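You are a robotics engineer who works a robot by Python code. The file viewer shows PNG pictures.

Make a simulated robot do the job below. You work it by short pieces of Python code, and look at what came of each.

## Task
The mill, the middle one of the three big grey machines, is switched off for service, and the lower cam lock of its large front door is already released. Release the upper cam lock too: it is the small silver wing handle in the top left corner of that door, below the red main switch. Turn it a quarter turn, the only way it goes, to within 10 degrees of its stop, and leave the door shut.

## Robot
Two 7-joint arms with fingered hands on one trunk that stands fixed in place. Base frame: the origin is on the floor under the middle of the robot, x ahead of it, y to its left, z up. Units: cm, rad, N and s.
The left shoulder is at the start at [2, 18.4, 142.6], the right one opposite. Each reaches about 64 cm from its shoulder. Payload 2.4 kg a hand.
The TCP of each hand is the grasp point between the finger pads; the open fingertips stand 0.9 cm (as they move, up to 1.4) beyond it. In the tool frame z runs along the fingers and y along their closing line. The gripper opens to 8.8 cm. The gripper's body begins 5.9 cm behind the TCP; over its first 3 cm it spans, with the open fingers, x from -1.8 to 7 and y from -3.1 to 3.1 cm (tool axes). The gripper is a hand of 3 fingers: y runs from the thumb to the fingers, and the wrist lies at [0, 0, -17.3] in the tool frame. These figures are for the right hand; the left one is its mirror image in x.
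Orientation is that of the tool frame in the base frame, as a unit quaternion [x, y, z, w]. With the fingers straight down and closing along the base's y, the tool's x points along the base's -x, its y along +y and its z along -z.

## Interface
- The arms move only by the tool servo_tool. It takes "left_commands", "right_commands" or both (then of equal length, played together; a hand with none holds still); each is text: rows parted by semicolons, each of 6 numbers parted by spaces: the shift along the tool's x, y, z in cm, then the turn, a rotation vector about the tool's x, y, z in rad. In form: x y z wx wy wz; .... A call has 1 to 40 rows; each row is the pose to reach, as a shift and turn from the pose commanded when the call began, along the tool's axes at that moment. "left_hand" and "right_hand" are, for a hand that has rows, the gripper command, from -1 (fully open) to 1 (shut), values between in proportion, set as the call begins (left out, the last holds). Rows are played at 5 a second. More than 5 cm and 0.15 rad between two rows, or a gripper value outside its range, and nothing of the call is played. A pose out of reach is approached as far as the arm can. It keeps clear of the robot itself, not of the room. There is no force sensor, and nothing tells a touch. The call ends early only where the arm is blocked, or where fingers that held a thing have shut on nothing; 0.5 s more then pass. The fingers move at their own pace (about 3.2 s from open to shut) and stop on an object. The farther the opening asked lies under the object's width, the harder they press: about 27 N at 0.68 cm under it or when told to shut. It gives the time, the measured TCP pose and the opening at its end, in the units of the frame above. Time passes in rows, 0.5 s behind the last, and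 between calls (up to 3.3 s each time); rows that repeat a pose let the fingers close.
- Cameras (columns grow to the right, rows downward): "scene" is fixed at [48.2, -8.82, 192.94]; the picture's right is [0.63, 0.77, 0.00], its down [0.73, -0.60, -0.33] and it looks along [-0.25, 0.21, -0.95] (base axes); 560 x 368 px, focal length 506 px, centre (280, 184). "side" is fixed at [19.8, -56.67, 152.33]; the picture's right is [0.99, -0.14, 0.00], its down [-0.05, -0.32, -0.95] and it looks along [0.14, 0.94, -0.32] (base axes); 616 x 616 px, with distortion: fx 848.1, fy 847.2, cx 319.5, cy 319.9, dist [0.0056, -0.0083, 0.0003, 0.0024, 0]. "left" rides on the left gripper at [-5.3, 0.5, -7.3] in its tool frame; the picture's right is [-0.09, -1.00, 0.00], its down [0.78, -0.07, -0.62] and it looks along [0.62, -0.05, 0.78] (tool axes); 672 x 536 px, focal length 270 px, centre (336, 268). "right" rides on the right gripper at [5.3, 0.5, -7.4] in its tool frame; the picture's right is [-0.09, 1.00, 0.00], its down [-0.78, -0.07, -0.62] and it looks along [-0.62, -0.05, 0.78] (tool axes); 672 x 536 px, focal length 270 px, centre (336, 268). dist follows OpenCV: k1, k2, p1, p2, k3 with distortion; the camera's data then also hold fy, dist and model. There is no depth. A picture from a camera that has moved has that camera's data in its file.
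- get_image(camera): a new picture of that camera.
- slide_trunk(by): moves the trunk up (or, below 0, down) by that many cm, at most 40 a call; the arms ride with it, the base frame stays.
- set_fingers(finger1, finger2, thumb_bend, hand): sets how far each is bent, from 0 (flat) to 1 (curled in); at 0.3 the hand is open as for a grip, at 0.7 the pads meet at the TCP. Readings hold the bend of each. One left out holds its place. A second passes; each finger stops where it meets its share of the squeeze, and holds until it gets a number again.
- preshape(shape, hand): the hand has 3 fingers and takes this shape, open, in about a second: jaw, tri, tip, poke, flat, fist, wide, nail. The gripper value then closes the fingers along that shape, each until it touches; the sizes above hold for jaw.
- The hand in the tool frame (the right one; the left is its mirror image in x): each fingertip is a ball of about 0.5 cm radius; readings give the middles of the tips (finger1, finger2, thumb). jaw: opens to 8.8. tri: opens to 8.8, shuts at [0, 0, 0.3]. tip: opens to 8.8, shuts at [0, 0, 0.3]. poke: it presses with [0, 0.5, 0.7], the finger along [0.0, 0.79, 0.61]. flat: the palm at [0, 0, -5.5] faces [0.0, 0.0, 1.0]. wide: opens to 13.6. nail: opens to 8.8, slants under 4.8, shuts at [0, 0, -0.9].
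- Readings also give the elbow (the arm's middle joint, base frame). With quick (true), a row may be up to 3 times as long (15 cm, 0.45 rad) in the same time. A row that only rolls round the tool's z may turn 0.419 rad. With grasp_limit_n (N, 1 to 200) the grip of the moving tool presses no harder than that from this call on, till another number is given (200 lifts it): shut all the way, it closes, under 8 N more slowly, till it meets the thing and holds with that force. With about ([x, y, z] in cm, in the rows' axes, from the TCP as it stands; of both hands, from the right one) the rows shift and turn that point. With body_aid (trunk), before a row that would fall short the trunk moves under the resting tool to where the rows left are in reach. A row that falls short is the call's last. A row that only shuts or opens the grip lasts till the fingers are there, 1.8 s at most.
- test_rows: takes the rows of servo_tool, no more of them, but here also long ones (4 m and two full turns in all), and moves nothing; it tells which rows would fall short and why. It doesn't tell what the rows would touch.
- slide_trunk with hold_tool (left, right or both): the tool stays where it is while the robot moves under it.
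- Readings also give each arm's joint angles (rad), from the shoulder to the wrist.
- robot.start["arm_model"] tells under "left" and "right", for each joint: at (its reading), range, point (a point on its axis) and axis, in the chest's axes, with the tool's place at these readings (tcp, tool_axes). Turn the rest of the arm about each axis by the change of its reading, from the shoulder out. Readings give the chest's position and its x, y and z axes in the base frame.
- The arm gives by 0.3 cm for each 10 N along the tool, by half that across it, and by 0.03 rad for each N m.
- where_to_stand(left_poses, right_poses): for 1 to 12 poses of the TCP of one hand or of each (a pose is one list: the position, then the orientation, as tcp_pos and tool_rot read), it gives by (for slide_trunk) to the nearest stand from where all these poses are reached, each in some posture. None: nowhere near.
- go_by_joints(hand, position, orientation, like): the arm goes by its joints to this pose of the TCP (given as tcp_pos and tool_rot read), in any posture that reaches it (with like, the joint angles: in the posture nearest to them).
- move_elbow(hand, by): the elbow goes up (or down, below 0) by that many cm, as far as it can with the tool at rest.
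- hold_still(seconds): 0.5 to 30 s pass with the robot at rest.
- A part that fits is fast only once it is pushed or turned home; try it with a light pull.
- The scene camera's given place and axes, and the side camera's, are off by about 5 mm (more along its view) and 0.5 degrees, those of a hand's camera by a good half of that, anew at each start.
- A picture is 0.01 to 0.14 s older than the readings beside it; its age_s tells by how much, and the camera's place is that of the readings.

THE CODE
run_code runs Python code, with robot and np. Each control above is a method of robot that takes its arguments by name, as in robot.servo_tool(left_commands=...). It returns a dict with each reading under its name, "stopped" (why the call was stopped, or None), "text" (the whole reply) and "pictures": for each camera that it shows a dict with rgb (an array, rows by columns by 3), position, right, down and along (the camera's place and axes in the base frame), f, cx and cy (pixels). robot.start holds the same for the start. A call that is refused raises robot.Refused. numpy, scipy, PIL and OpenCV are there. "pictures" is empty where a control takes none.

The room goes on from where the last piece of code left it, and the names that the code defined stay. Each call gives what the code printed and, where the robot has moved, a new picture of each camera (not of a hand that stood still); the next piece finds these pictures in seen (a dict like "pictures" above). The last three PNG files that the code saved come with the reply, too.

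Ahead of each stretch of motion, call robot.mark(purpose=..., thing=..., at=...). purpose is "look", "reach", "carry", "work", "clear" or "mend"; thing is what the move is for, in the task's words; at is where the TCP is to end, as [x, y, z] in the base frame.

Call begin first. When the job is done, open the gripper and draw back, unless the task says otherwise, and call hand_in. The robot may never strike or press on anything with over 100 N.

Request:
begin()

```text
The code runs in /workdir/runs/start0.
time: 0.0
left_tcp_pos: [36.8, 21.98, 132.81]
left_tool_rot: [0.0, 1.0, 0.0, 0.001]
left_grip_width: 8.8
left_shape: jaw
left_bend: [0.3, 0.3, 0.3]
left_fingertips: [[-0.77, 4.88, 0.31], [0.76, 4.93, 0.31], [-0.02, -5.03, 0.37]]
left_joint angles: [2.538, -0.033, -0.178, 1.604, 0.157, -0.951, 1.351]
left_elbow: [17.79, 18.17, 160.99]
right_tcp_pos: [30.31, -11.82, 135.77]
right_tool_rot: [-0.001, 1.0, 0.0, 0.0]
right_grip_width: 8.81
right_shape: jaw
right_bend: [0.3, 0.3, 0.3]
right_fingertips: [[0.8, 4.91, 0.31], [-0.8, 4.92, 0.46], [-0.03, -4.95, 0.31]]
right_joint angles: [2.707, 0.257, 0.508, 1.909, -0.501, -1.011, -0.897]
right_elbow: [13.93, -23.52, 163.08]
trunk travel left (down, up): [-64.0, 19.0]
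chest position: [-0.04, -0.08, 142.69]
chest axes: [[1.0, 0.0002, -0.0003], [-0.0002, 1.0, 0.0], [0.0003, 0.0, 1.0]]
at 0 s; pictures: scene, right, left, side
```

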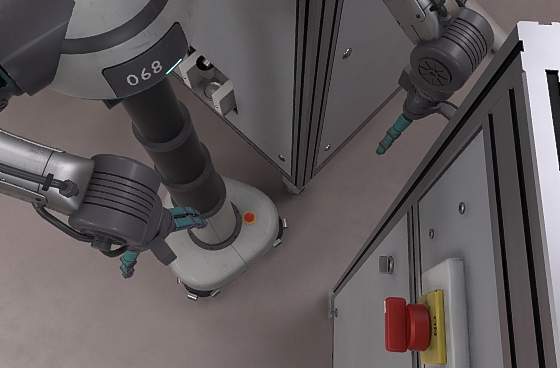

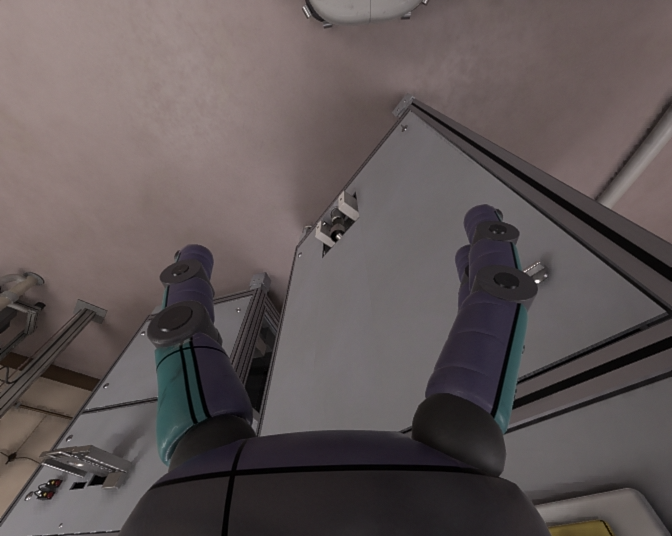

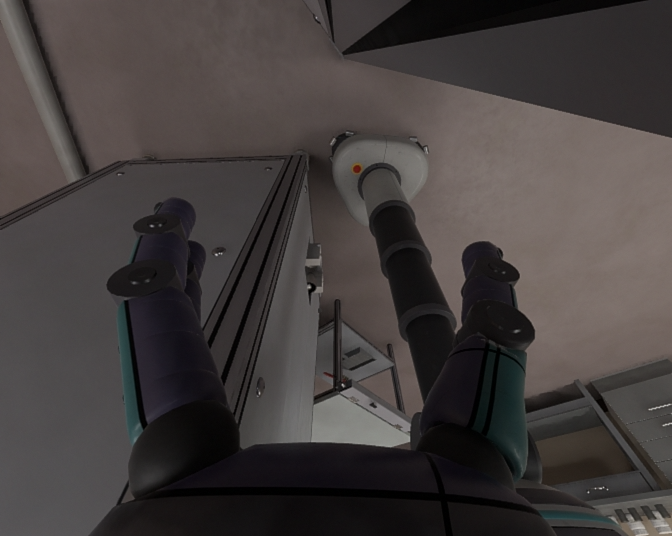

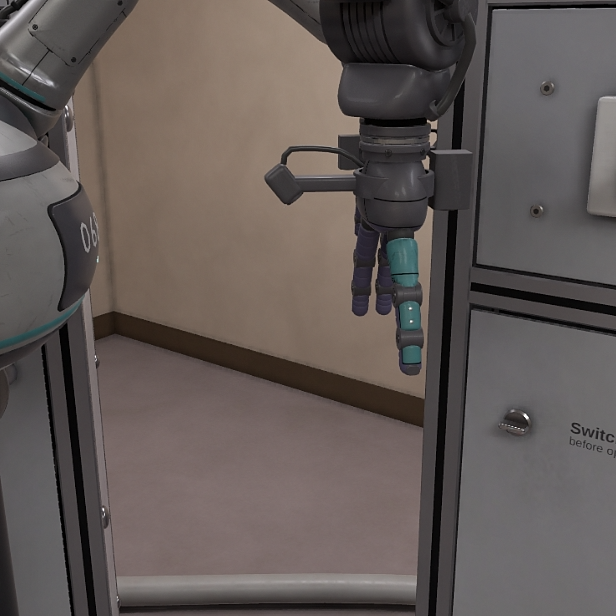

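```python
from PIL import Image
import cv2, json
S=robot.start
print([k for k in S])
for k,p in S['pictures'].items():
    print(k,{a:(np.round(b,4).tolist() if not isinstance(b,str) else b) for a,b in p.items() if a!='rgb'})
    Image.fromarray(p['rgb']).save(f's0_{k}.png')
print(S['arm_model'])
def crop(p,box,s,name):
    rgb=p['rgb'] if isinstance(p,dict) else p
    im=Image.fromarray(rgb).crop(box); im=im.resize((im.width*s,im.height*s),Image.BICUBIC); im.save(name)
P0=S['pictures']
crop(P0['side'],(470,380,570,470),9,'a.png')
crop(P0['scene'],(350,225,430,305),10,'b.png')
crop(P0['right'],(500,235,580,315),10,'c.png')
```

```text
['stopped', 'text', 'time', 'left_tcp_pos', 'left_tool_rot', 'left_grip_width', 'left_shape', 'left_bend', 'left_fingertips', 'left_joint angles', 'left_elbow', 'right_tcp_pos', 'right_tool_rot', 'right_grip_width', 'right_shape', 'right_bend', 'right_fingertips', 'right_joint angles', 'right_elbow', 'trunk travel left (down, up)', 'chest position', 'chest axes', 'pictures', 'arm_model']
scene {'position': [48.2, -8.82, 192.94], 'right': [0.6333, 0.7739, 0.0], 'down': [0.7315, -0.5985, -0.3267], 'along': [-0.2529, 0.2069, -0.9451], 'f': 505.5, 'cx': 280.0, 'cy': 184.0, 'age_s': 0.061}
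right {'position': [24.96, -11.57, 143.16], 'right': [0.0836, 0.9965, 0.0005], 'down': [0.7805, -0.0658, 0.6217], 'along': [0.6195, -0.0514, -0.7832], 'f': 269.9, 'cx': 336.0, 'cy': 268.0, 'age_s': 0.035}
left {'position': [42.15, 22.34, 140.13], 'right': [0.0868, -0.9963, 0.0001], 'down': [-0.78, -0.0679, 0.6222], 'along': [-0.6198, -0.054, -0.7829], 'f': 269.9, 'cx': 336.0, 'cy': 268.0, 'age_s': 0.053}
side {'position': [19.8, -56.67, 152.33], 'right': [0.9895, -0.1444, 0.0], 'down': [-0.0468, -0.3208, -0.946], 'along': [0.1366, 0.9361, -0.3242], 'f': 848.1, 'cx': 319.5, 'cy': 319.9, 'fy': 847.2, 'dist': [0.0056, -0.0083, 0.0003, 0.0024, 0.0], 'model': 'radial', 'age_s': 0.1}
{'left': {'at': [2.53771, -0.03316, -0.1782, 1.60326, 0.15708, -0.95155, 1.35054], 'range': [[-1.15192, 2.96706], [-0.40143, 2.56563], [-2.56563, 2.56563], [0.03491, 2.51327], [-2.86234, 2.86234], [-2.00713, 2.00713], [-3.00197, 3.00197]], 'point': [[1.96, 12.32, 0.02], [1.96, 18.43, 0.02], [6.04, 18.19, 5.93], [17.67, 18.1, 18.25], [24.84, 19.29, 16.26], [36.77, 21.96, 7.55], [36.77, 21.96, 2.05]], 'axis': [[0.0, -1.0, 0.0], [-0.8232, 0.0, 0.5677], [-0.5674, 0.0332, -0.8228], [-0.1273, 0.9836, 0.1274], [-0.7947, -0.1781, 0.5802], [0.2187, -0.9758, 0.0], [-0.0003, 0.0, 1.0]], 'slides': [False, False, False, False, False, False, False], 'tcp': [36.77, 21.96, -9.76], 'tool_axes': [[-1.0, -0.0002, -0.0003], [-0.0002, 1.0, 0.0], [0.0003, 0.0, -1.0]]}, 'right': {'at': [2.70753, 0.25726, 0.50859, 1.90922, -0.50126, -1.00967, -0.89727], 'range': [[-1.15192, 2.96706], [-0.40143, 2.56563], [-2.56563, 2.56563], [0.03491, 2.51327], [-2.86234, 2.86234], [-2.00713, 2.00713], [-3.00197, 3.00197]], 'point': [[1.96, -12.32, 0.02], [1.96, -18.43, 0.02], [4.88, -20.26, 6.32], [13.9, -23.28, 20.35], [20.32, -19.77,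 18.54], [30.25, -11.83, 10.55], [30.26, -11.83, 5.05]], 'axis': [[0.0, -1.0, 0.0], [0.9074, 0.0, -0.4203], [0.4065, -0.2544, 0.8775], [-0.3484, 0.8447, 0.4063], [0.6617, 0.5287, -0.5316], [0.6246, -0.781, 0.0008], [0.0009, -0.0003, -1.0]], 'slides': [False, False, False, False, False, False, False], 'tcp': [30.27, -11.84, -6.75], 'tool_axes': [[-1.0, -0.001, -0.0009], [-0.001, 1.0, -0.0003], [0.0009, -0.0003, -1.0]]}}
at 0 s; pictures: a.png, b.png, c.png
```

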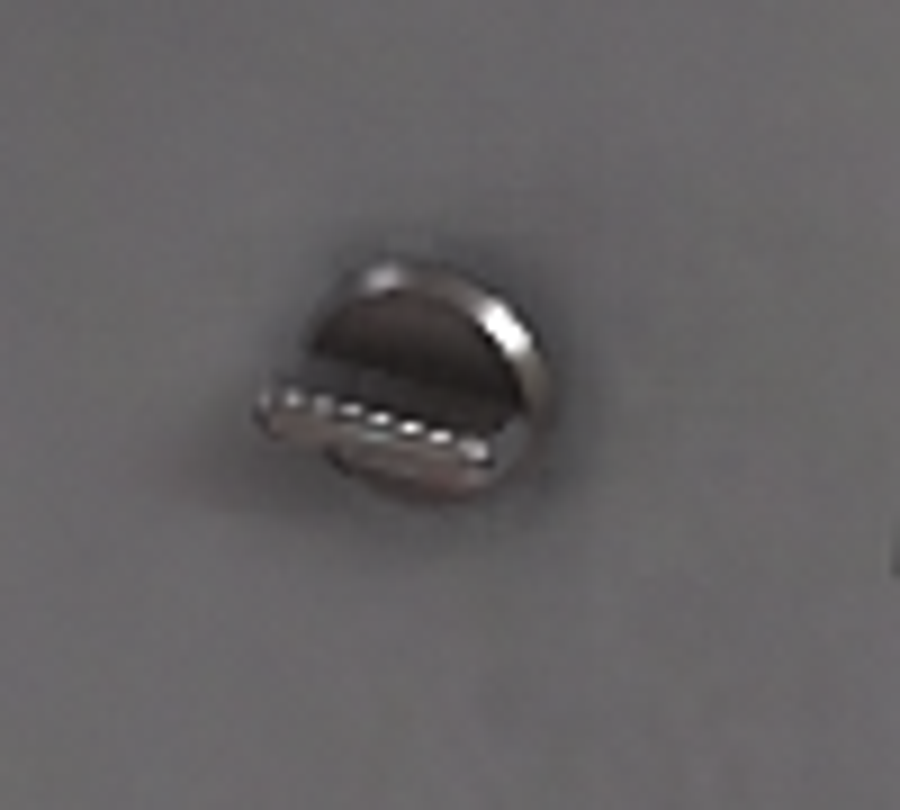

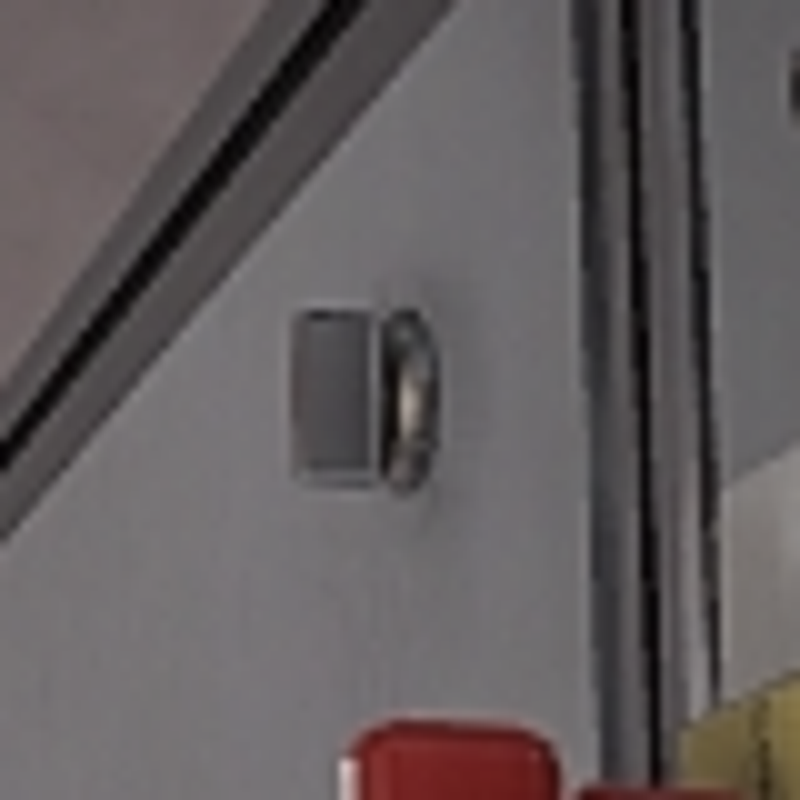

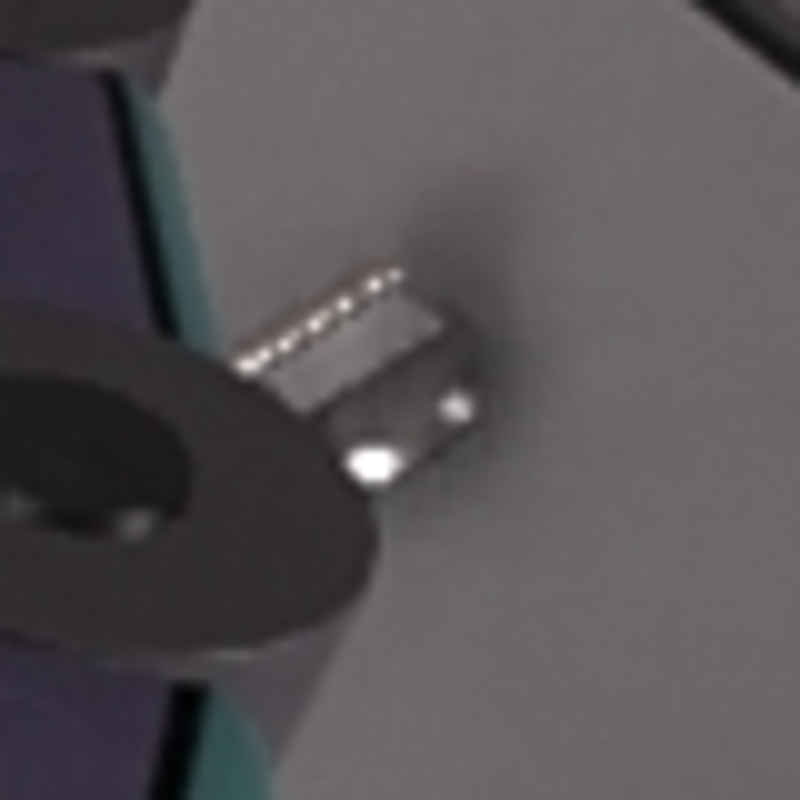

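```python
from scipy.spatial.transform import Rotation as Rot
def ray(p,u,v):
    f=p['f'];fy=p.get('fy',f)
    if 'dist' in p:
        K=np.array([[f,0,p['cx']],[0,fy,p['cy']],[0,0,1.]])
        x,y=cv2.undistortPoints(np.array([[[u,v]]],float),K,np.array(p['dist'],float))[0,0]
    else: x,y=(u-p['cx'])/f,(v-p['cy'])/fy
    d=np.array(p['right'])*x+np.array(p['down'])*y+np.array(p['along'])
    return np.array(p['position'],float),d/np.linalg.norm(d)
def proj(p,X):
    X=np.atleast_2d(X)-np.array(p['position'])
    c=np.c_[X@p['right'],X@p['down'],X@p['along']]
    f=p['f'];fy=p.get('fy',f)
    K=np.array([[f,0,p['cx']],[0,fy,p['cy']],[0,0,1.]])
    return cv2.projectPoints(c,np.zeros(3),np.zeros(3),K,np.array(p.get('dist',[0]*5),float))[0].reshape(-1,2).squeeze()
def tri(rs):
    A=np.zeros((3,3));b=np.zeros(3)
    for o,d in rs:
        M=np.eye(3)-np.outer(d,d);A+=M;b+=M@o
    X=np.linalg.solve(A,b)
    return X,[round(float(np.linalg.norm(np.cross(X-o,d))),2) for o,d in rs]
sc,sd,rt,lf=P0['scene'],P0['side'],P0['right'],P0['left']
# outer wing edge: left end, right end
L=[ray(sd,470+262/9,380+400/9),ray(sc,350+29.5,225+31.2),ray(rt,500+39.5,235+26.5)]
R=[ray(sd,470+490/9,380+460/9),ray(sc,350+29.5,225+48.3),ray(rt,500+23,235+36.5)]
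print(tri(L),tri(R)); print(tri(L[:2]),tri(R[:2]))
# screws
print(tri([ray(sd,547.5,88),ray(sc,462,208.5)]),tri([ray(sd,537,210.5),ray(sc,432,233.5)]))
crop(sc,(300,0,560,368),3,'a.png'); crop(rt,(250,60,672,536),3,'b.png');crop(sd,(400,0,616,616),2,'c.png')
```

```text
(array([ 46.56296292,  11.70466711, 117.35028486]), [0.19, 0.37, 0.44]) (array([ 48.33283921,  10.17456189, 117.22531801]), [0.29, 0.15, 0.34])
(array([ 46.54593081,  11.93019902, 117.47816834]), [0.17, 0.17]) (array([ 48.38304599,  10.19361675, 117.49769698]), [0.12, 0.12])
(array([ 48.81322316,  12.59328904, 147.73858314]), [0.13, 0.13]) (array([ 48.85453862,  12.75054034, 137.44083033]), [0.15, 0.15])
at 0 s; pictures: a.png, b.png, c.png
```

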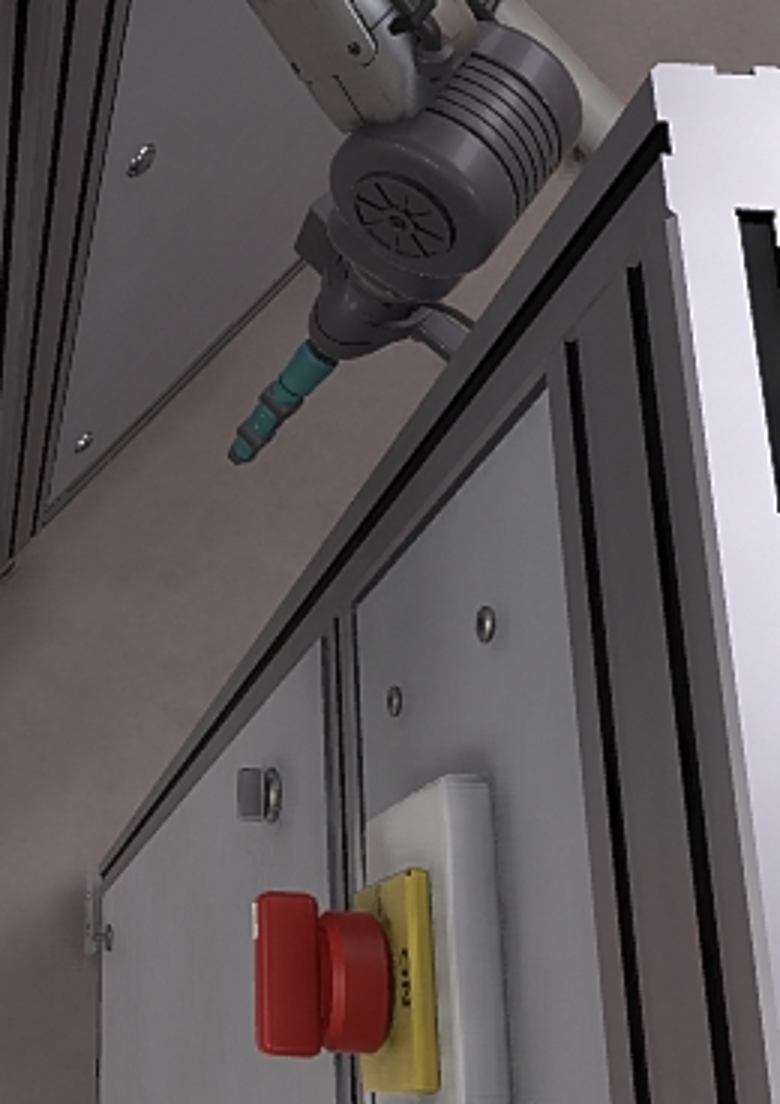

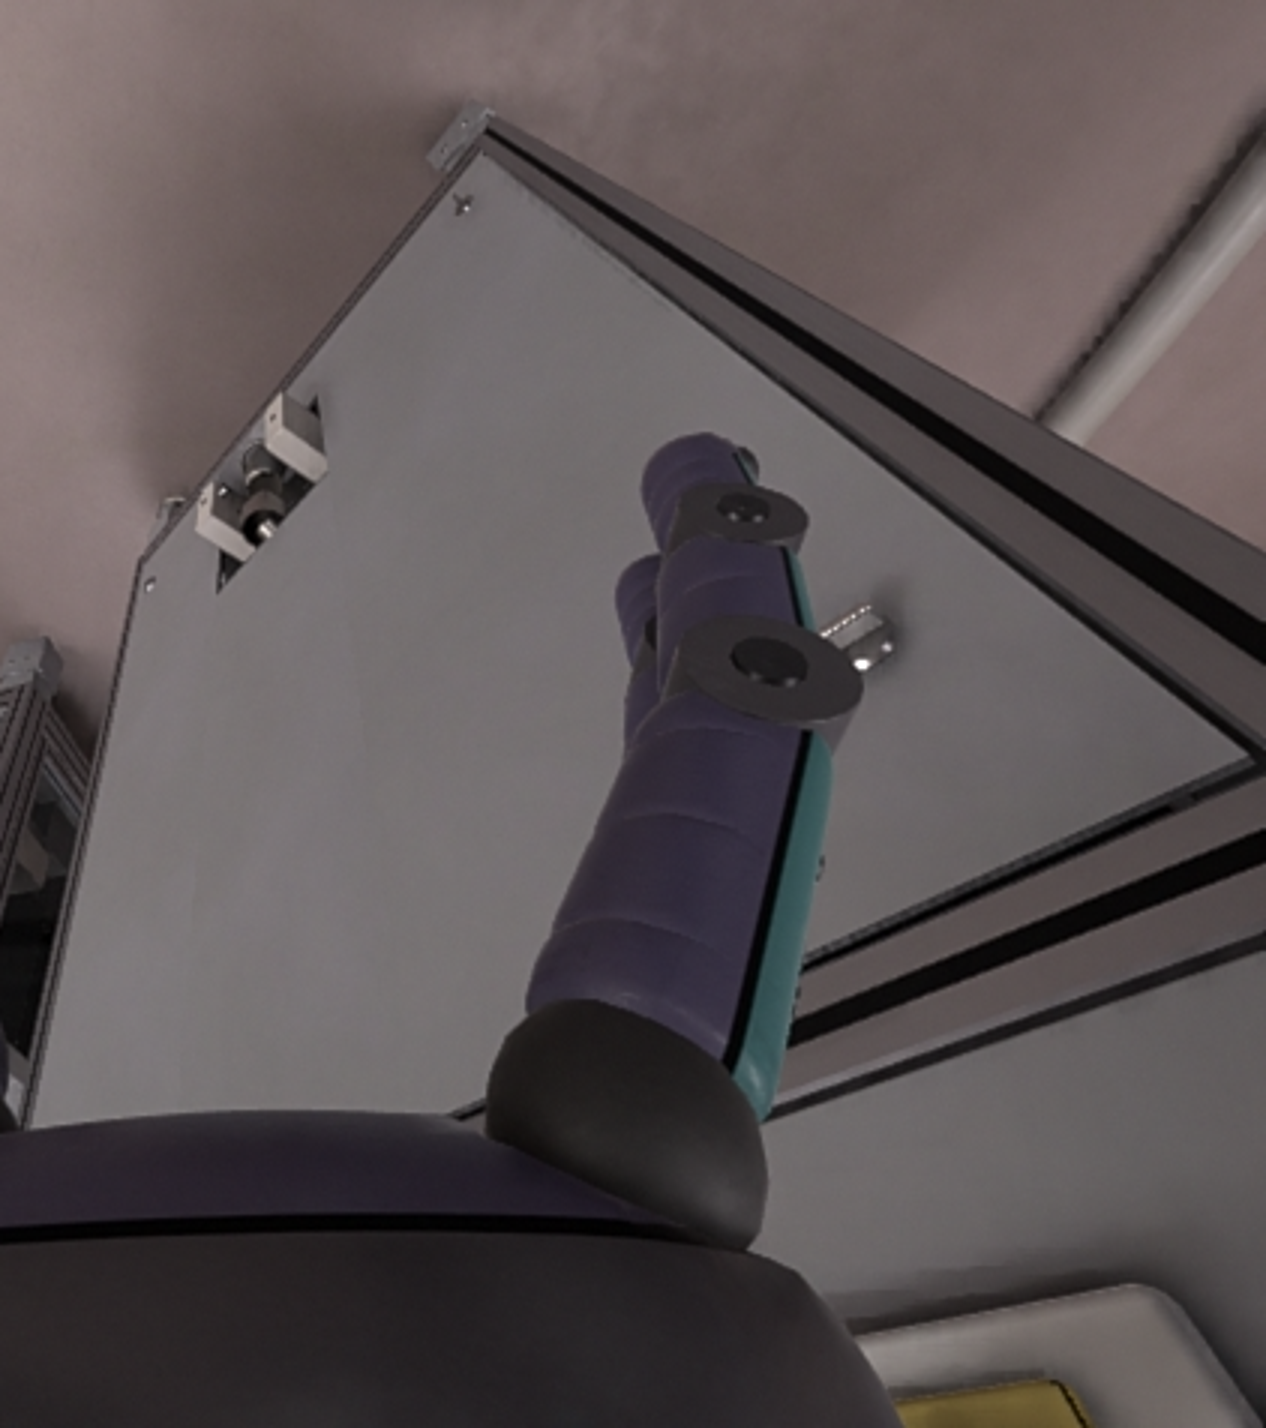

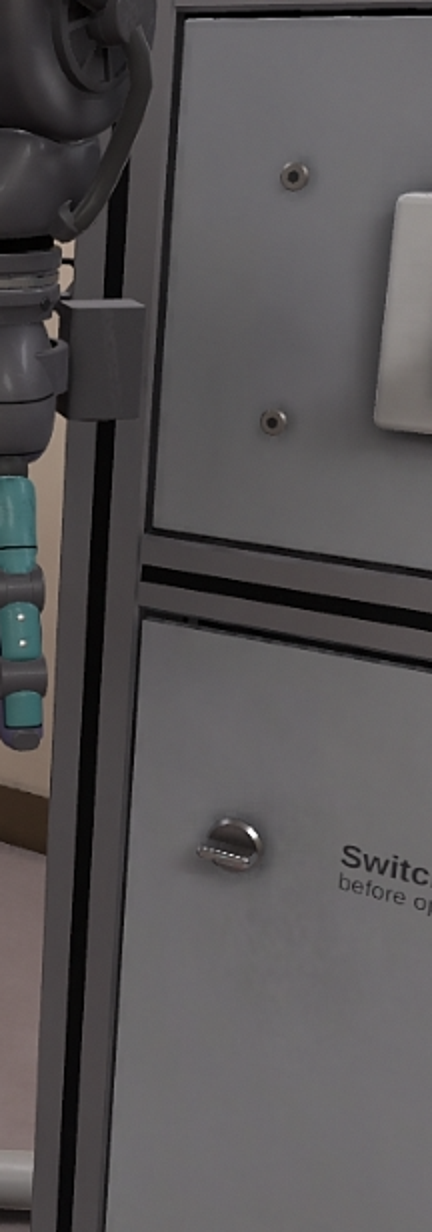

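```python
def hit(r,n,d0):
    o,d=r; n=np.array(n,float); return o+d*(d0-o@n)/(d@n)
def head(p,a,b,z):
    A=hit(ray(p,*a),[0,0,1],z);B=hit(ray(p,*b),[0,0,1],z);d=B-A
    return A.round(2),B.round(2),np.degrees(np.arctan2(d[1],d[0]))
from scipy.ndimage import map_coordinates
def darkline(p,a,b,w=4,n=25):
    g=p['rgb'].astype(float).mean(2);a=np.array(a,float);b=np.array(b,float);t=(b-a)/np.linalg.norm(b-a);nn=np.array([-t[1],t[0]])
    pts=[]
    for s in np.linspace(0,1,n):
        c=a+(b-a)*s;k=np.linspace(-w,w,81);q=c+k[:,None]*nn
        v=map_coordinates(g,[q[:,1],q[:,0]],order=1,mode='nearest')
        th=(v.min()+min(v[0],v[-1]))/2;wt=np.clip(th-v,0,None)
        if wt.sum()>0: pts.append(c+nn*(wt@k)/wt.sum())
    pts=np.array(pts);m=pts.mean(0);u,s,vt=np.linalg.svd(pts-m);d=vt[0]*np.sign(vt[0]@t)
    print(' resid',np.std((pts-m)@vt[1]).round(2),len(pts))
    return m+d*((a-m)@d)+.5,m+d*((b-m)@d)+.5
print('scene',head(sc,*darkline(sc,(300+636/3,280/3),(300+733/3,1090/3),5),162))
print('scene',head(sc,*darkline(sc,(300+573/3,360/3),(300+642/3,1090/3),4),158))
print('side',head(sd,*darkline(sd,(400+150/2,575/2),(614,618/2),8),128.5))
print('right',head(rt,*darkline(rt,(250+1255/3,60+845/3),(250+810/3,60+1030/3),9),128.5))
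print('right floor',head(rt,(250+484/3,60+150/3),(250+140/3,60+565/3),8))
# lower lock
print(tri([ray(rt,250+462/3,60+205/3),ray(sc,300+105/3,937/3)]))
crop(rt,(385,105,425,145),20,'a.png');crop(sc,(320,295,360,335),20,'b.png');crop(rt,(480,195,520,235),20,'c.png')
```

```text
resid 0.33 24
scene (array([ 44.97,  14.51, 162.  ]), array([ 57.97,   2.65, 162.  ]), np.float64(-42.355209281739825))
 resid 0.08 25
scene (array([ 45.09,  14.56, 158.  ]), array([ 58.09,   2.77, 158.  ]), np.float64(-42.224917611856085))
 resid 0.06 25
side (array([ 46.34,  19.72, 128.5 ]), array([ 56.21,  10.81, 128.5 ]), np.float64(-42.09112251680107))
 resid 0.06 25
right (array([ 47.54,  16.32, 128.5 ]), array([ 57.93,   6.85, 128.5 ]), np.float64(-42.341844841086164))
right floor (array([46.87, 19.69,  8.  ]), array([114.75, -42.86,   8.  ]), np.float64(-42.65896091628411))
(array([48.64495802, 12.48548414, 31.84117237]), [0.53, 0.53])
at 0 s; pictures: a.png, b.png, c.png
```

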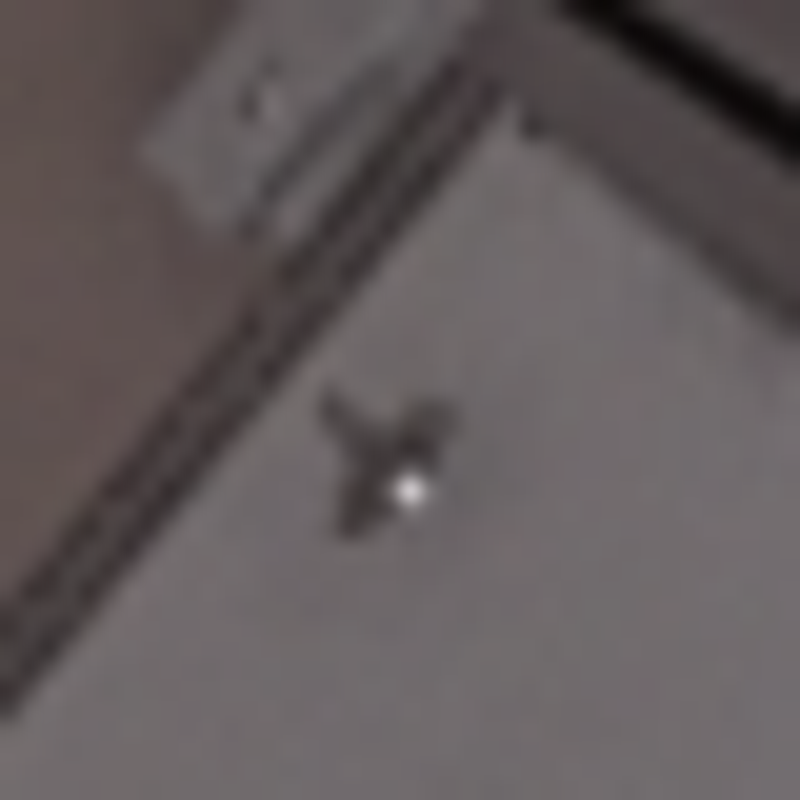

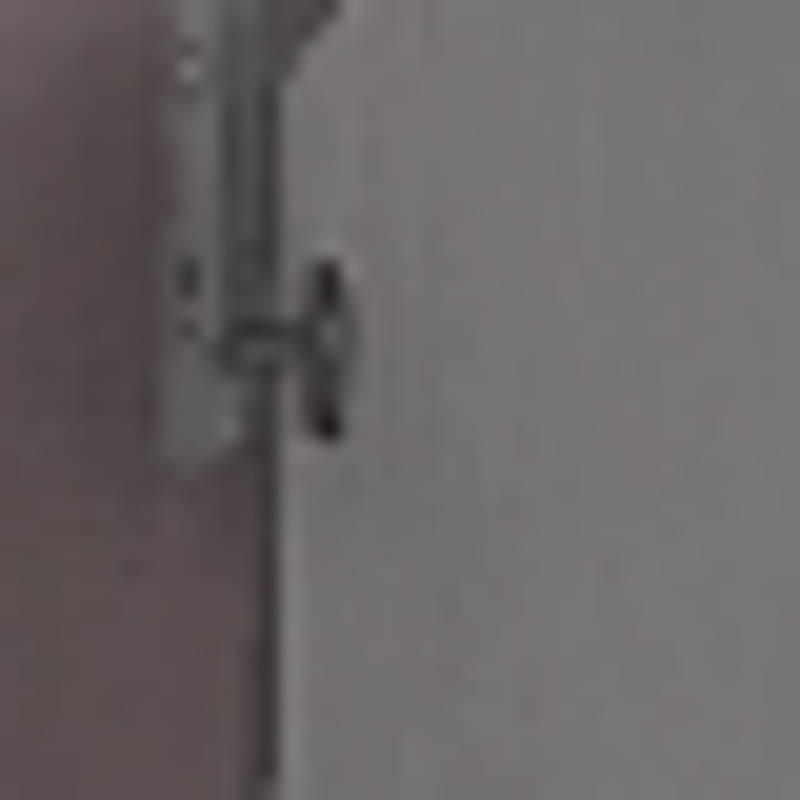

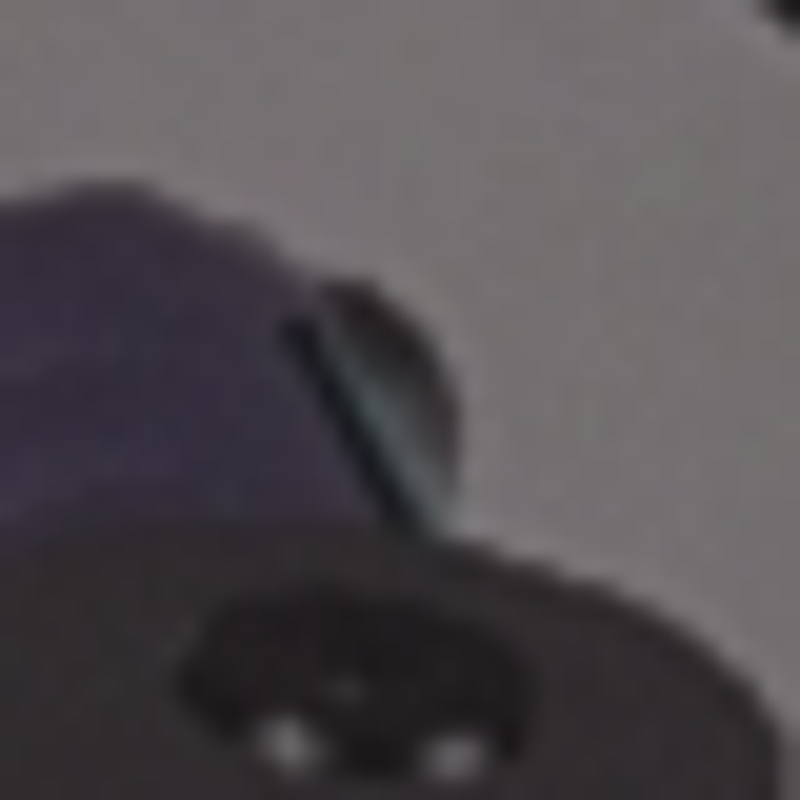

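```python
a=np.radians(47.7); n=np.array([np.cos(a),np.sin(a),0]); t=np.array([np.sin(a),-np.cos(a),0]); up=np.array([0,0,1.])
D=np.array([t,n,up])
W=np.array([47.45,10.97,117.2])  # middle of outer wing edge
print('W door coords',D@W)
for nm,u in [('outer',379.3),('root',387.8),('disc top front',390.5),('disc top back',394)]:
    for z in (117.3,118.7): print(nm,z,(D@hit(ray(sc,u,265),up,z)).round(2))
last=S
def pose(r,h='right'): return np.array(r[h+'_tcp_pos'],float),Rot.from_quat(r[h+'_tool_rot'])
def rows(p0,R0,poses):
    return '; '.join(' '.join(f'{v:.4f}' for v in np.r_[R0.inv().apply(p-p0),(R0.inv()*R).as_rotvec()]) for p,R in poses)
def Rg(s): 
    y=up*s; return Rot.from_matrix(np.c_[np.cross(y,n),y,n])
def path(p0,R0,p1,R1,N,ease=True):
    rv=(R0.inv()*R1).as_rotvec(); s=np.arange(1,N+1)/N
    if ease: s=0.5*s+0.5*(3*s**2-2*s**3)
    return [(p0+(p1-p0)*k,R0*Rot.from_rotvec(rv*k)) for k in s]
p0,R0=pose(S)
for s in (1,-1):
    R1=Rg(s); print('s',s,'angle',(R0.inv()*R1).magnitude())
    for d in (1,-1):
        ps=path(p0,R0,W-6*n,R1,20)+[(W+.4*n,R1)]+[(W+.4*n,R1*Rot.from_rotvec([0,0,d*k])) for k in np.linspace(.15,1.75,12)]
        r=robot.test_rows(right_commands=rows(p0,R0,ps)); print(s,d,r['text'])
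```

```text
W door coords [ 27.71254818  40.04819688 117.2       ]
outer 117.3 [ 27.53  40.09 117.3 ]
outer 118.7 [ 27.79  39.83 118.7 ]
root 117.3 [ 27.46  41.37 117.3 ]
root 118.7 [ 27.72  41.08 118.7 ]
disc top front 117.3 [ 27.44  41.77 117.3 ]
disc top front 118.7 [ 27.7   41.48 118.7 ]
disc top back 117.3 [ 27.41  42.29 117.3 ]
disc top back 118.7 [ 27.68  41.99 118.7 ]
s 1 angle 1.7020309047608684
1 1 every row is in reach
right fingertips at the last pose, as now bent (base frame): [[51.7, 8.2, 117.2], [51.5, 8.4, 115.6], [44.3, 14.8, 118.2]]
1 -1 every row is in reach
right fingertips at the last pose, as now bent (base frame): [[44.6, 14.7, 115.6], [44.4, 14.9, 117.2], [51.6, 8.1, 118.2]]
s -1 angle 2.6242607149967347
-1 1 right hand would fall short: row 13, 14, 15, 16, 17, 18, 19, 20, 21, 22, 23, 24, 25, 26, 27, 28, 29, 30, 31, 32, 33 (row 13: joint 2, 5 at its end (1 is at the shoulder); short by 1.0 cm and 0.087 rad; another posture of the arm reaches the last pose; with body_aid the robot looks for a place from which the rows are in reach)
right fingertips at the last pose, as now bent (base frame): [[44.4, 14.9, 117.4], [44.6, 14.7, 119.0], [51.6, 8.1, 116.4]]
-1 -1 right hand would fall short: row 13, 14, 15, 16, 17, 18, 19, 20, 21, 22, 23, 24, 25, 26, 27, 28, 29, 30, 31, 32, 33 (row 13: joint 2, 5 at its end (1 is at the shoulder); short by 1.0 cm and 0.087 rad; another posture of the arm reaches the last pose; with body_aid the robot looks for a place from which the rows are in reach)
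right fingertips at the last pose, as now bent (base frame): [[51.5, 8.4, 119.0], [51.7, 8.2, 117.4], [44.3, 14.8, 116.4]]
at 0 s; pictures: scene, side
```

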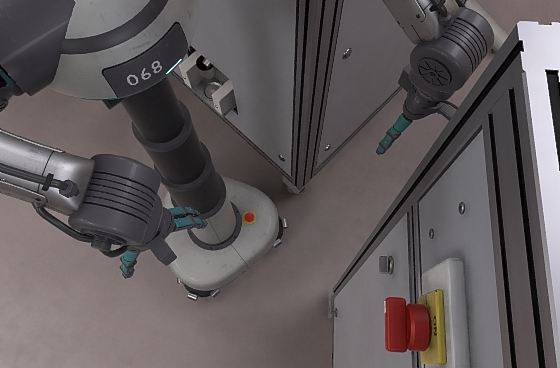

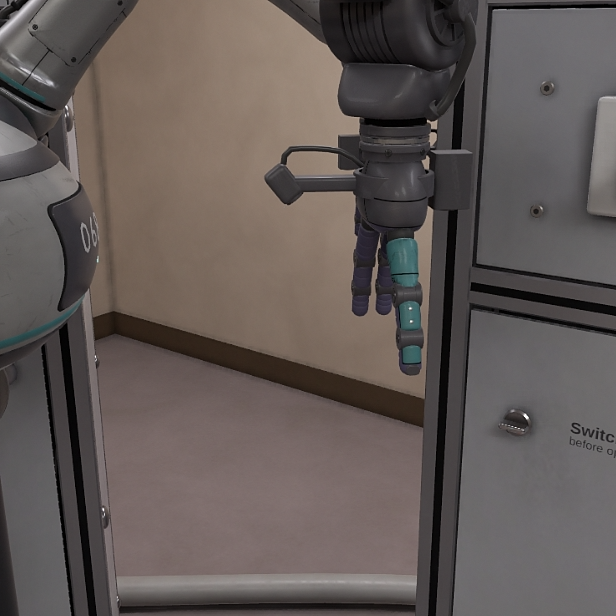

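```python
R1=Rg(1); p1=W-5*n
robot.mark(purpose='reach',thing='upper cam lock wing handle',at=p1.round(1).tolist())
last=robot.servo_tool(right_commands=rows(p0,R0,path(p0,R0,p1,R1,16)),right_hand=0.35)
cmd=(p1,R1)
print(last['text']); p,R=pose(last); print(D@p,(R1.inv()*R).as_rotvec())
```

```text
time: 3.8
left_tcp_pos: [36.84, 21.99, 132.77]
left_tool_rot: [0.0, 1.0, 0.0, 0.001]
left_grip_width: 8.8
left_shape: jaw
left_bend: [0.3, 0.3, 0.3]
left_fingertips: [[-0.77, 4.88, 0.31], [0.76, 4.93, 0.31], [-0.02, -5.03, 0.37]]
left_joint angles: [2.536, -0.033, -0.178, 1.602, 0.157, -0.951, 1.351]
left_elbow: [17.38, 18.24, 160.68]
right_tcp_pos: [44.01, 7.19, 117.24]
right_tool_rot: [0.256, 0.66, 0.659, 0.254]
right_grip_width: 2.89
right_shape: jaw
right_bend: [0.57, 0.57, 0.57]
right_fingertips: [[0.78, 1.85, 0.28], [-0.72, 1.97, 0.29], [-0.03, -2.13, 0.28]]
right_joint angles: [1.147, 0.166, 1.063, 1.147, -1.276, 0.74, -0.386]
right_elbow: [23.44, -20.22, 131.73]
right joints allow a turn about the tool's z of: [3.316, -3.142]
trunk travel left (down, up): [-64.0, 19.0]
chest position: [-0.04, -0.08, 142.69]
chest axes: [[1.0, 0.0, -0.0003], [0.0, 1.0, 0.0], [0.0003, 0.0, 1.0]]
[ 27.71220452  34.93722829 117.24      ] [0.00233956 0.00037277 0.00212771]
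at 4 s; pictures: scene, right, side
```

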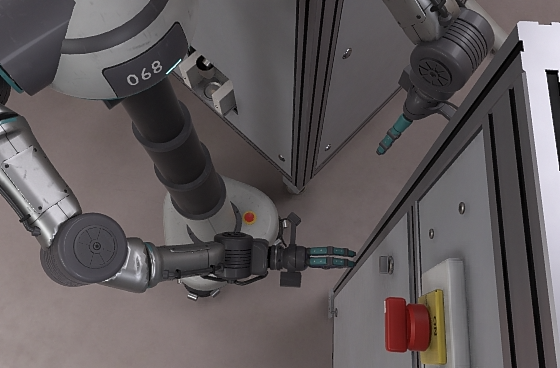

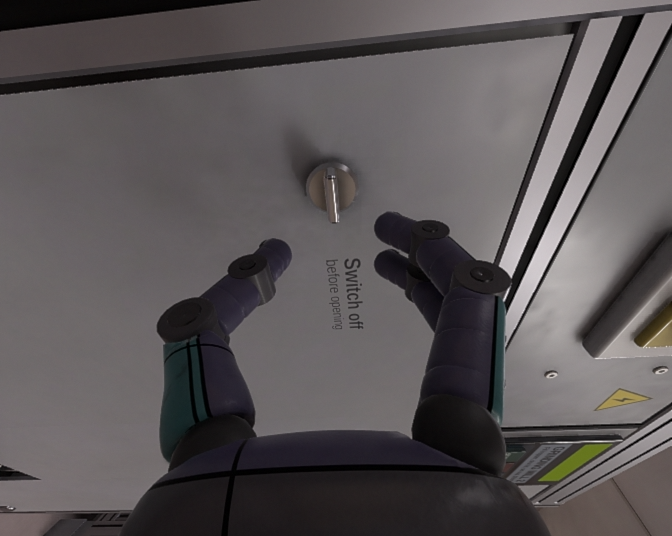

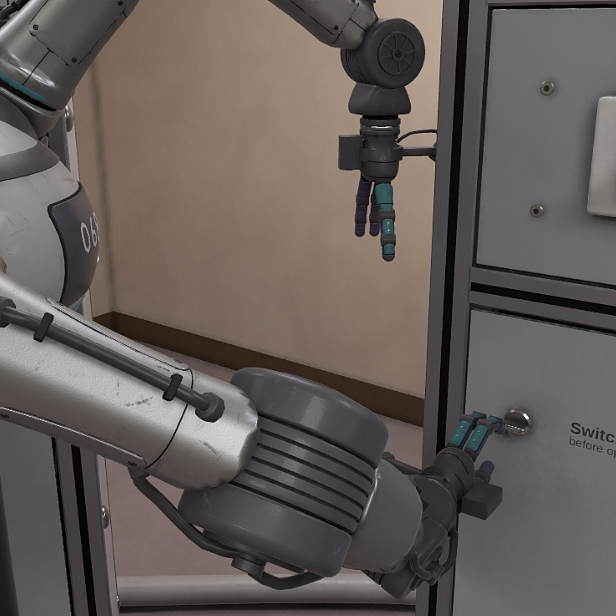

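```python
P1=dict(seen); r1=last
def tips(r):
    p,R=pose(r); return p+R.apply(np.array(r['right_fingertips']))
def over(p,box,s,name,pts=(),circ=(),gain=1.0):
    im=Image.fromarray(np.clip(p['rgb']*gain,0,255).astype(np.uint8)).crop(box); im=np.array(im.resize((im.width*s,im.height*s),Image.BICUBIC))
    for X in pts:
        u=(proj(p,X)-box[:2])*s; cv2.circle(im,tuple(int(v) for v in u),2,(0,255,0),-1)
    for X,rr in circ:
        u=(proj(p,X)-box[:2])*s; d=(X-p['position'])@np.array(p['along']); cv2.circle(im,tuple(int(v) for v in u),int(rr*p['f']/d*s),(255,255,0),1)
    Image.fromarray(im).save(name)
wp=[W+t*k+n*d for k in(-1.2,1.2) for d in (0,1.3)]
cc=[(x,.5) for x in tips(last)]
over(P1['right'],(250,145,420,295),7,'a.png',wp,cc,1.3)
over(P1['scene'],(320,235,410,290),12,'b.png',wp,cc,1.5)
over(P1['side'],(450,395,550,490),10,'c.png',wp,cc,1.5)
print(D@P1['right']['position'])
```

```text
[ 22.41220866  27.62687646 117.78      ]
at 4 s; pictures: a.png, b.png, c.png
```

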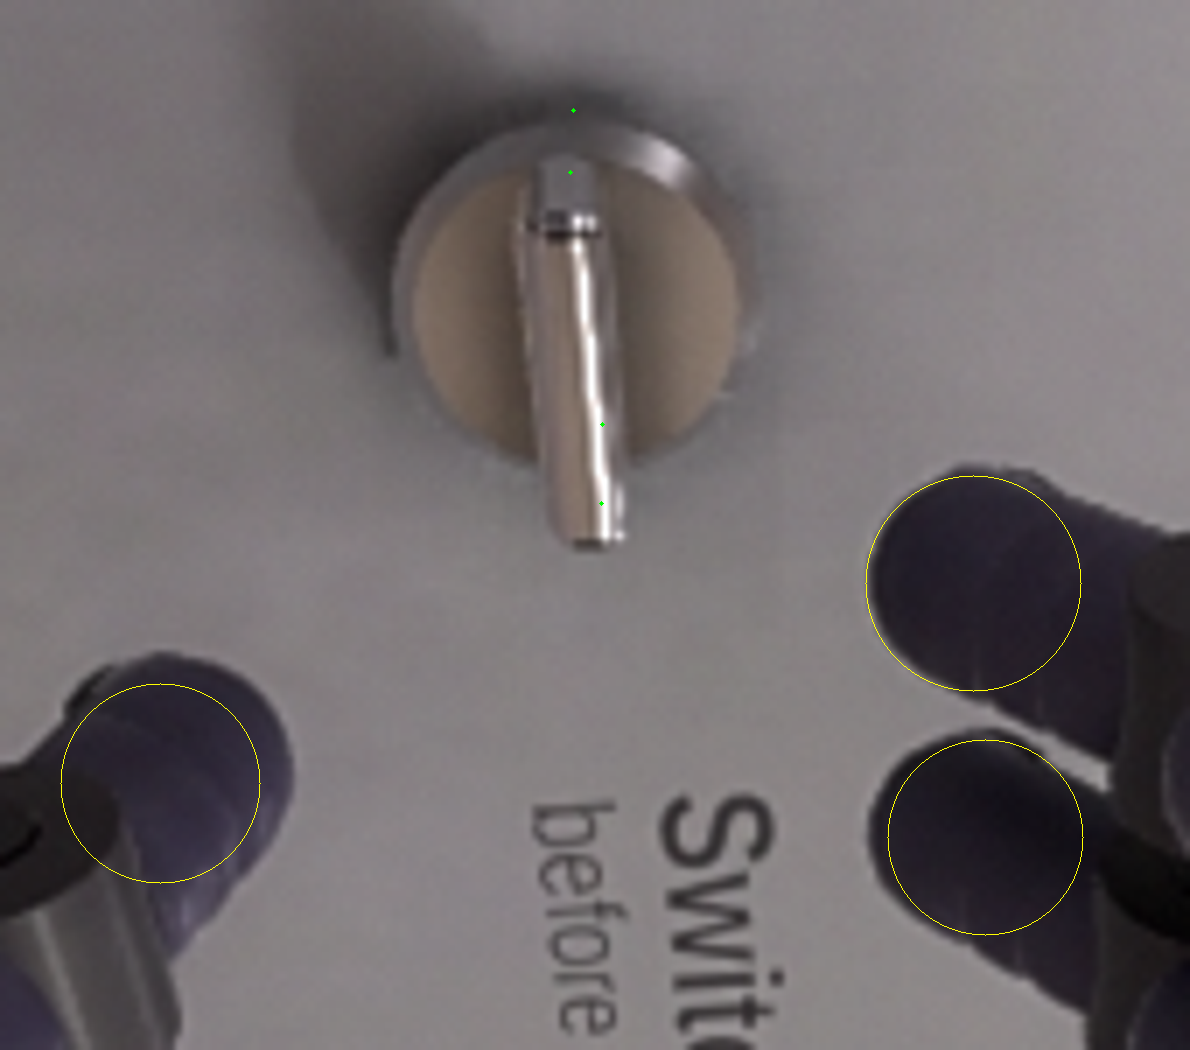

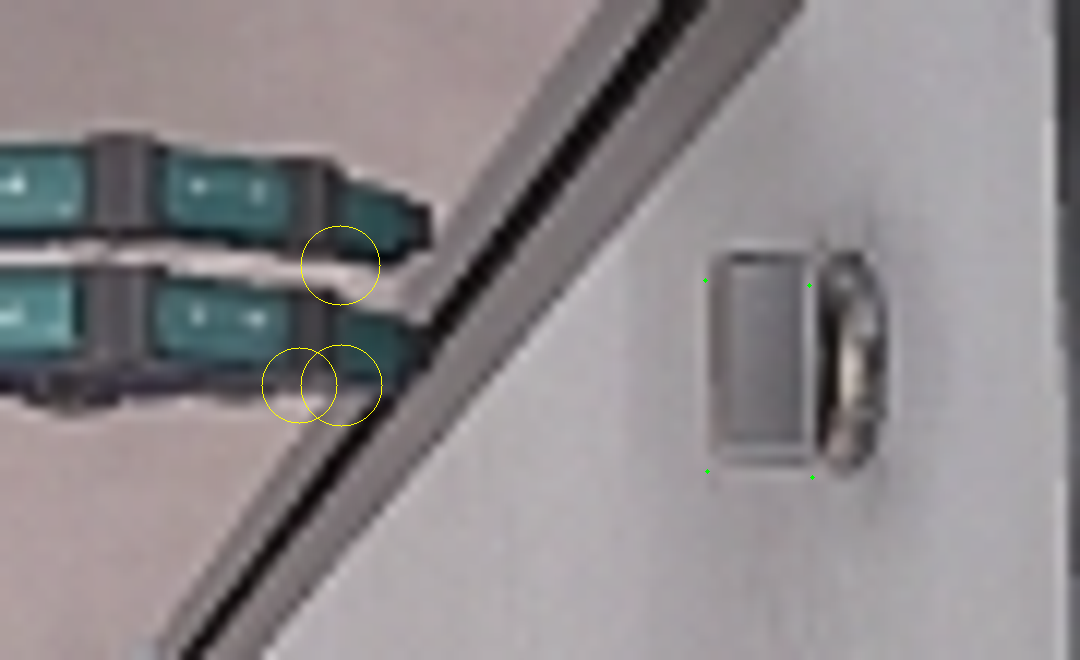

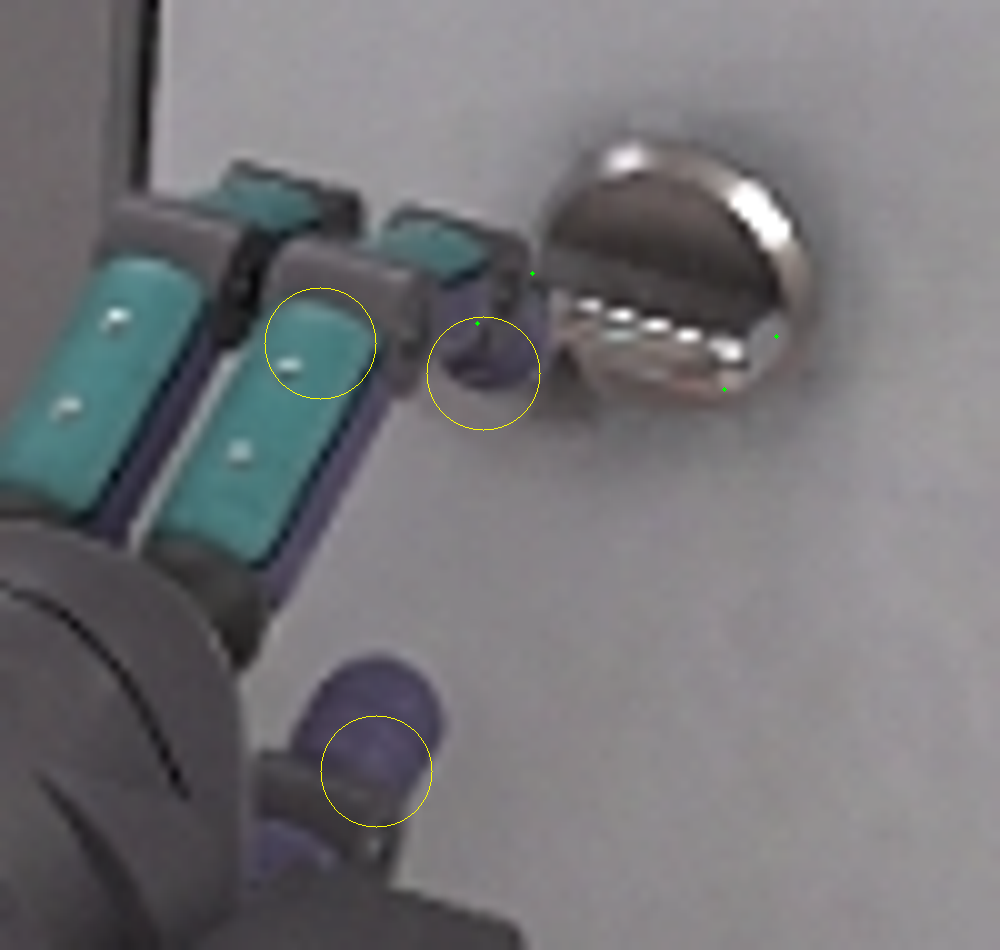

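```python
h=P1['right']
osc=np.array([3.7,-3.1]); osd=np.array([0.4,-5.0])
def rsc(u,v): return ray(sc,u-osc[0],v-osc[1])
def rsd(u,v): return ray(sd,u-osd[0],v-osd[1])
def rh(u,v): return ray(h,250+u/7,145+v/7)
L=[rsd(470+262/9,380+412/9),rsc(350+29.3,225+31.2),rh(562,225)]
Rr=[rsd(470+488/9,380+475/9),rsc(350+29.3,225+48.5),rh(590,549)]
C=[rsd(450+66.3,395+28.5),rsc(388.2,265),rh(576,320)]
for nm,x in (('L',L),('R',Rr),('disc face',C)):
    X,e=tri(x); print(nm,(D@X).round(2),e, (D@tri(x[1:])[0]).round(2))
# disc rim in hand camera, on the plane of the disc face
for nn in (40.6,40.8,41.0):
    q=np.array([D@hit(rh(*u),n,nn) for u in [(412,310),(740,310),(450,213),(690,200),(460,420),(700,415),(520,168),(615,163),(530,463),(635,458)]])
    A=np.c_[2*q[:,0],2*q[:,2],np.ones(len(q))];s=np.linalg.lstsq(A,q[:,0]**2+q[:,2]**2,rcond=None)[0]
    print(nn,s[:2].round(2),np.sqrt(s[2]+s[0]**2+s[1]**2).round(2))
for nn in (39.2,39.4,39.6): print(nn,[(D@hit(rh(*u),n,nn)).round(2) for u in [(562,222),(590,551),(528,380),(622,380)]])
```

```text
L [ 26.72  39.6  117.12] [0.08, 0.06, 0.03] [ 26.67  39.57 117.14]
R [ 29.18  39.63 117.07] [0.03, 0.1, 0.12] [ 29.16  39.62 117.08]
disc face [ 27.91  40.93 117.1 ] [0.03, 0.03, 0.03] [ 27.89  40.92 117.09]
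40.6 [ 27.75 117.12] 1.16
40.8 [ 27.83 117.11] 1.18
41.0 [ 27.91 117.1 ] 1.2
39.2 [array([ 26.53,  39.2 , 117.16]), array([ 28.83,  39.2 , 117.13]), array([ 27.54,  39.2 , 116.84]), array([ 27.59,  39.2 , 117.45])]
39.4 [array([ 26.6 ,  39.4 , 117.15]), array([ 28.94,  39.4 , 117.11]), array([ 27.63,  39.4 , 116.82]), array([ 27.68,  39.4 , 117.44])]
39.6 [array([ 26.67,  39.6 , 117.14]), array([ 29.05,  39.6 , 117.1 ]), array([ 27.72,  39.6 , 116.8 ]), array([ 27.77,  39.6 , 117.43])]
at 4 s; pictures: none, as the robot has not moved
```

```python
G=D.T@np.array([27.9,39.95,117.12])
robot.mark(purpose='reach',thing='upper cam lock wing handle',at=G.round(1).tolist())
last=robot.servo_tool(right_commands=rows(*cmd,path(*cmd,G,R1,6)),right_hand=0.6)
cmd=(G,R1)
def rep(r):
    p,R=pose(r); print('t',r['time'],'stop',r['stopped'],'door',(D@p).round(2),'rot deg',np.degrees((R1.inv()*R).as_rotvec()).round(2),'w',r['right_grip_width'],r['right_bend'],r['right_fingertips'])
rep(last)
```

```text
t 5.2 stop None door [ 27.95  39.88 117.34] rot deg [ 0.08  0.17 -0.03] w 1.75 [0.62, 0.62, 0.62] [[0.8, 1.42, 0.22], [-0.81, 1.36, 0.32], [-0.01, -1.4, 0.32]]
at 5 s; pictures: scene, right, side
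```

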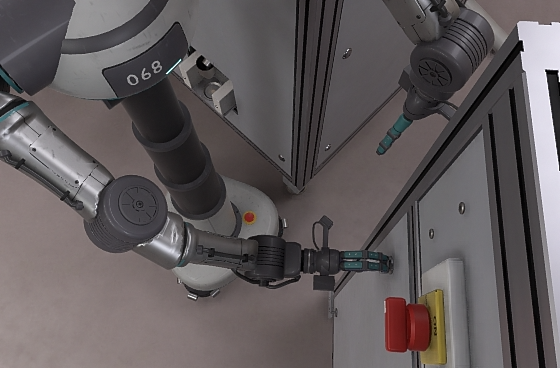

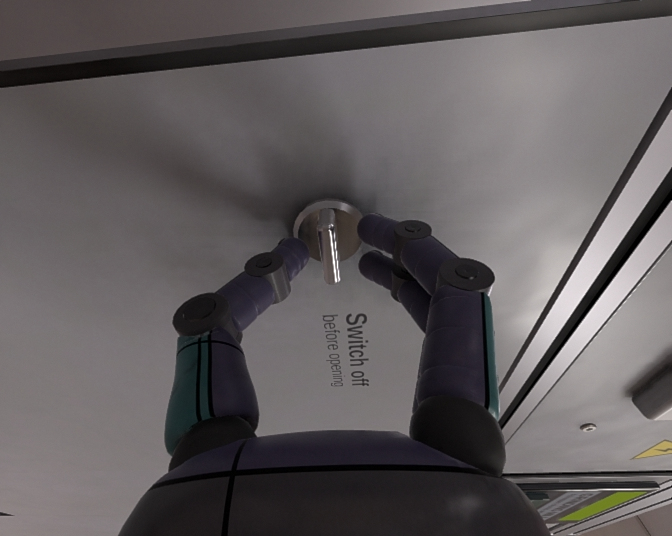

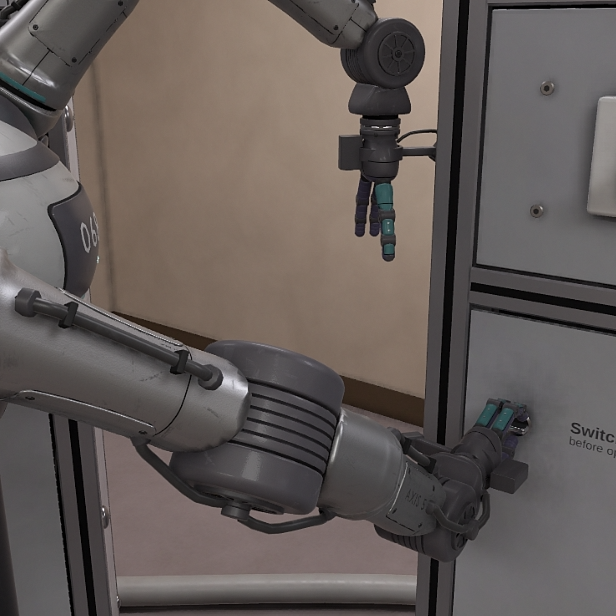

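```python
P2=dict(seen)
W=D.T@np.array([27.9,39.6,117.1])
wp=[W+t*k+n*d for k in(-1.2,1.2) for d in (0,1.35)]
cc=[(x,.5) for x in tips(last)]
over(P2['right'],(260,180,410,305),8,'a.png',wp+[pose(last)[0]+.3*n+t*k for k in(-.8,0,.8)],cc,1.6)
over(P2['scene'],(340,235,410,290),12,'b.png',(),(),1.5)
h2=P2['right']
print(D@h2['position'])
```

```text
[ 22.71533969  32.55367172 117.75      ]
at 5 s; pictures: a.png, b.png
```

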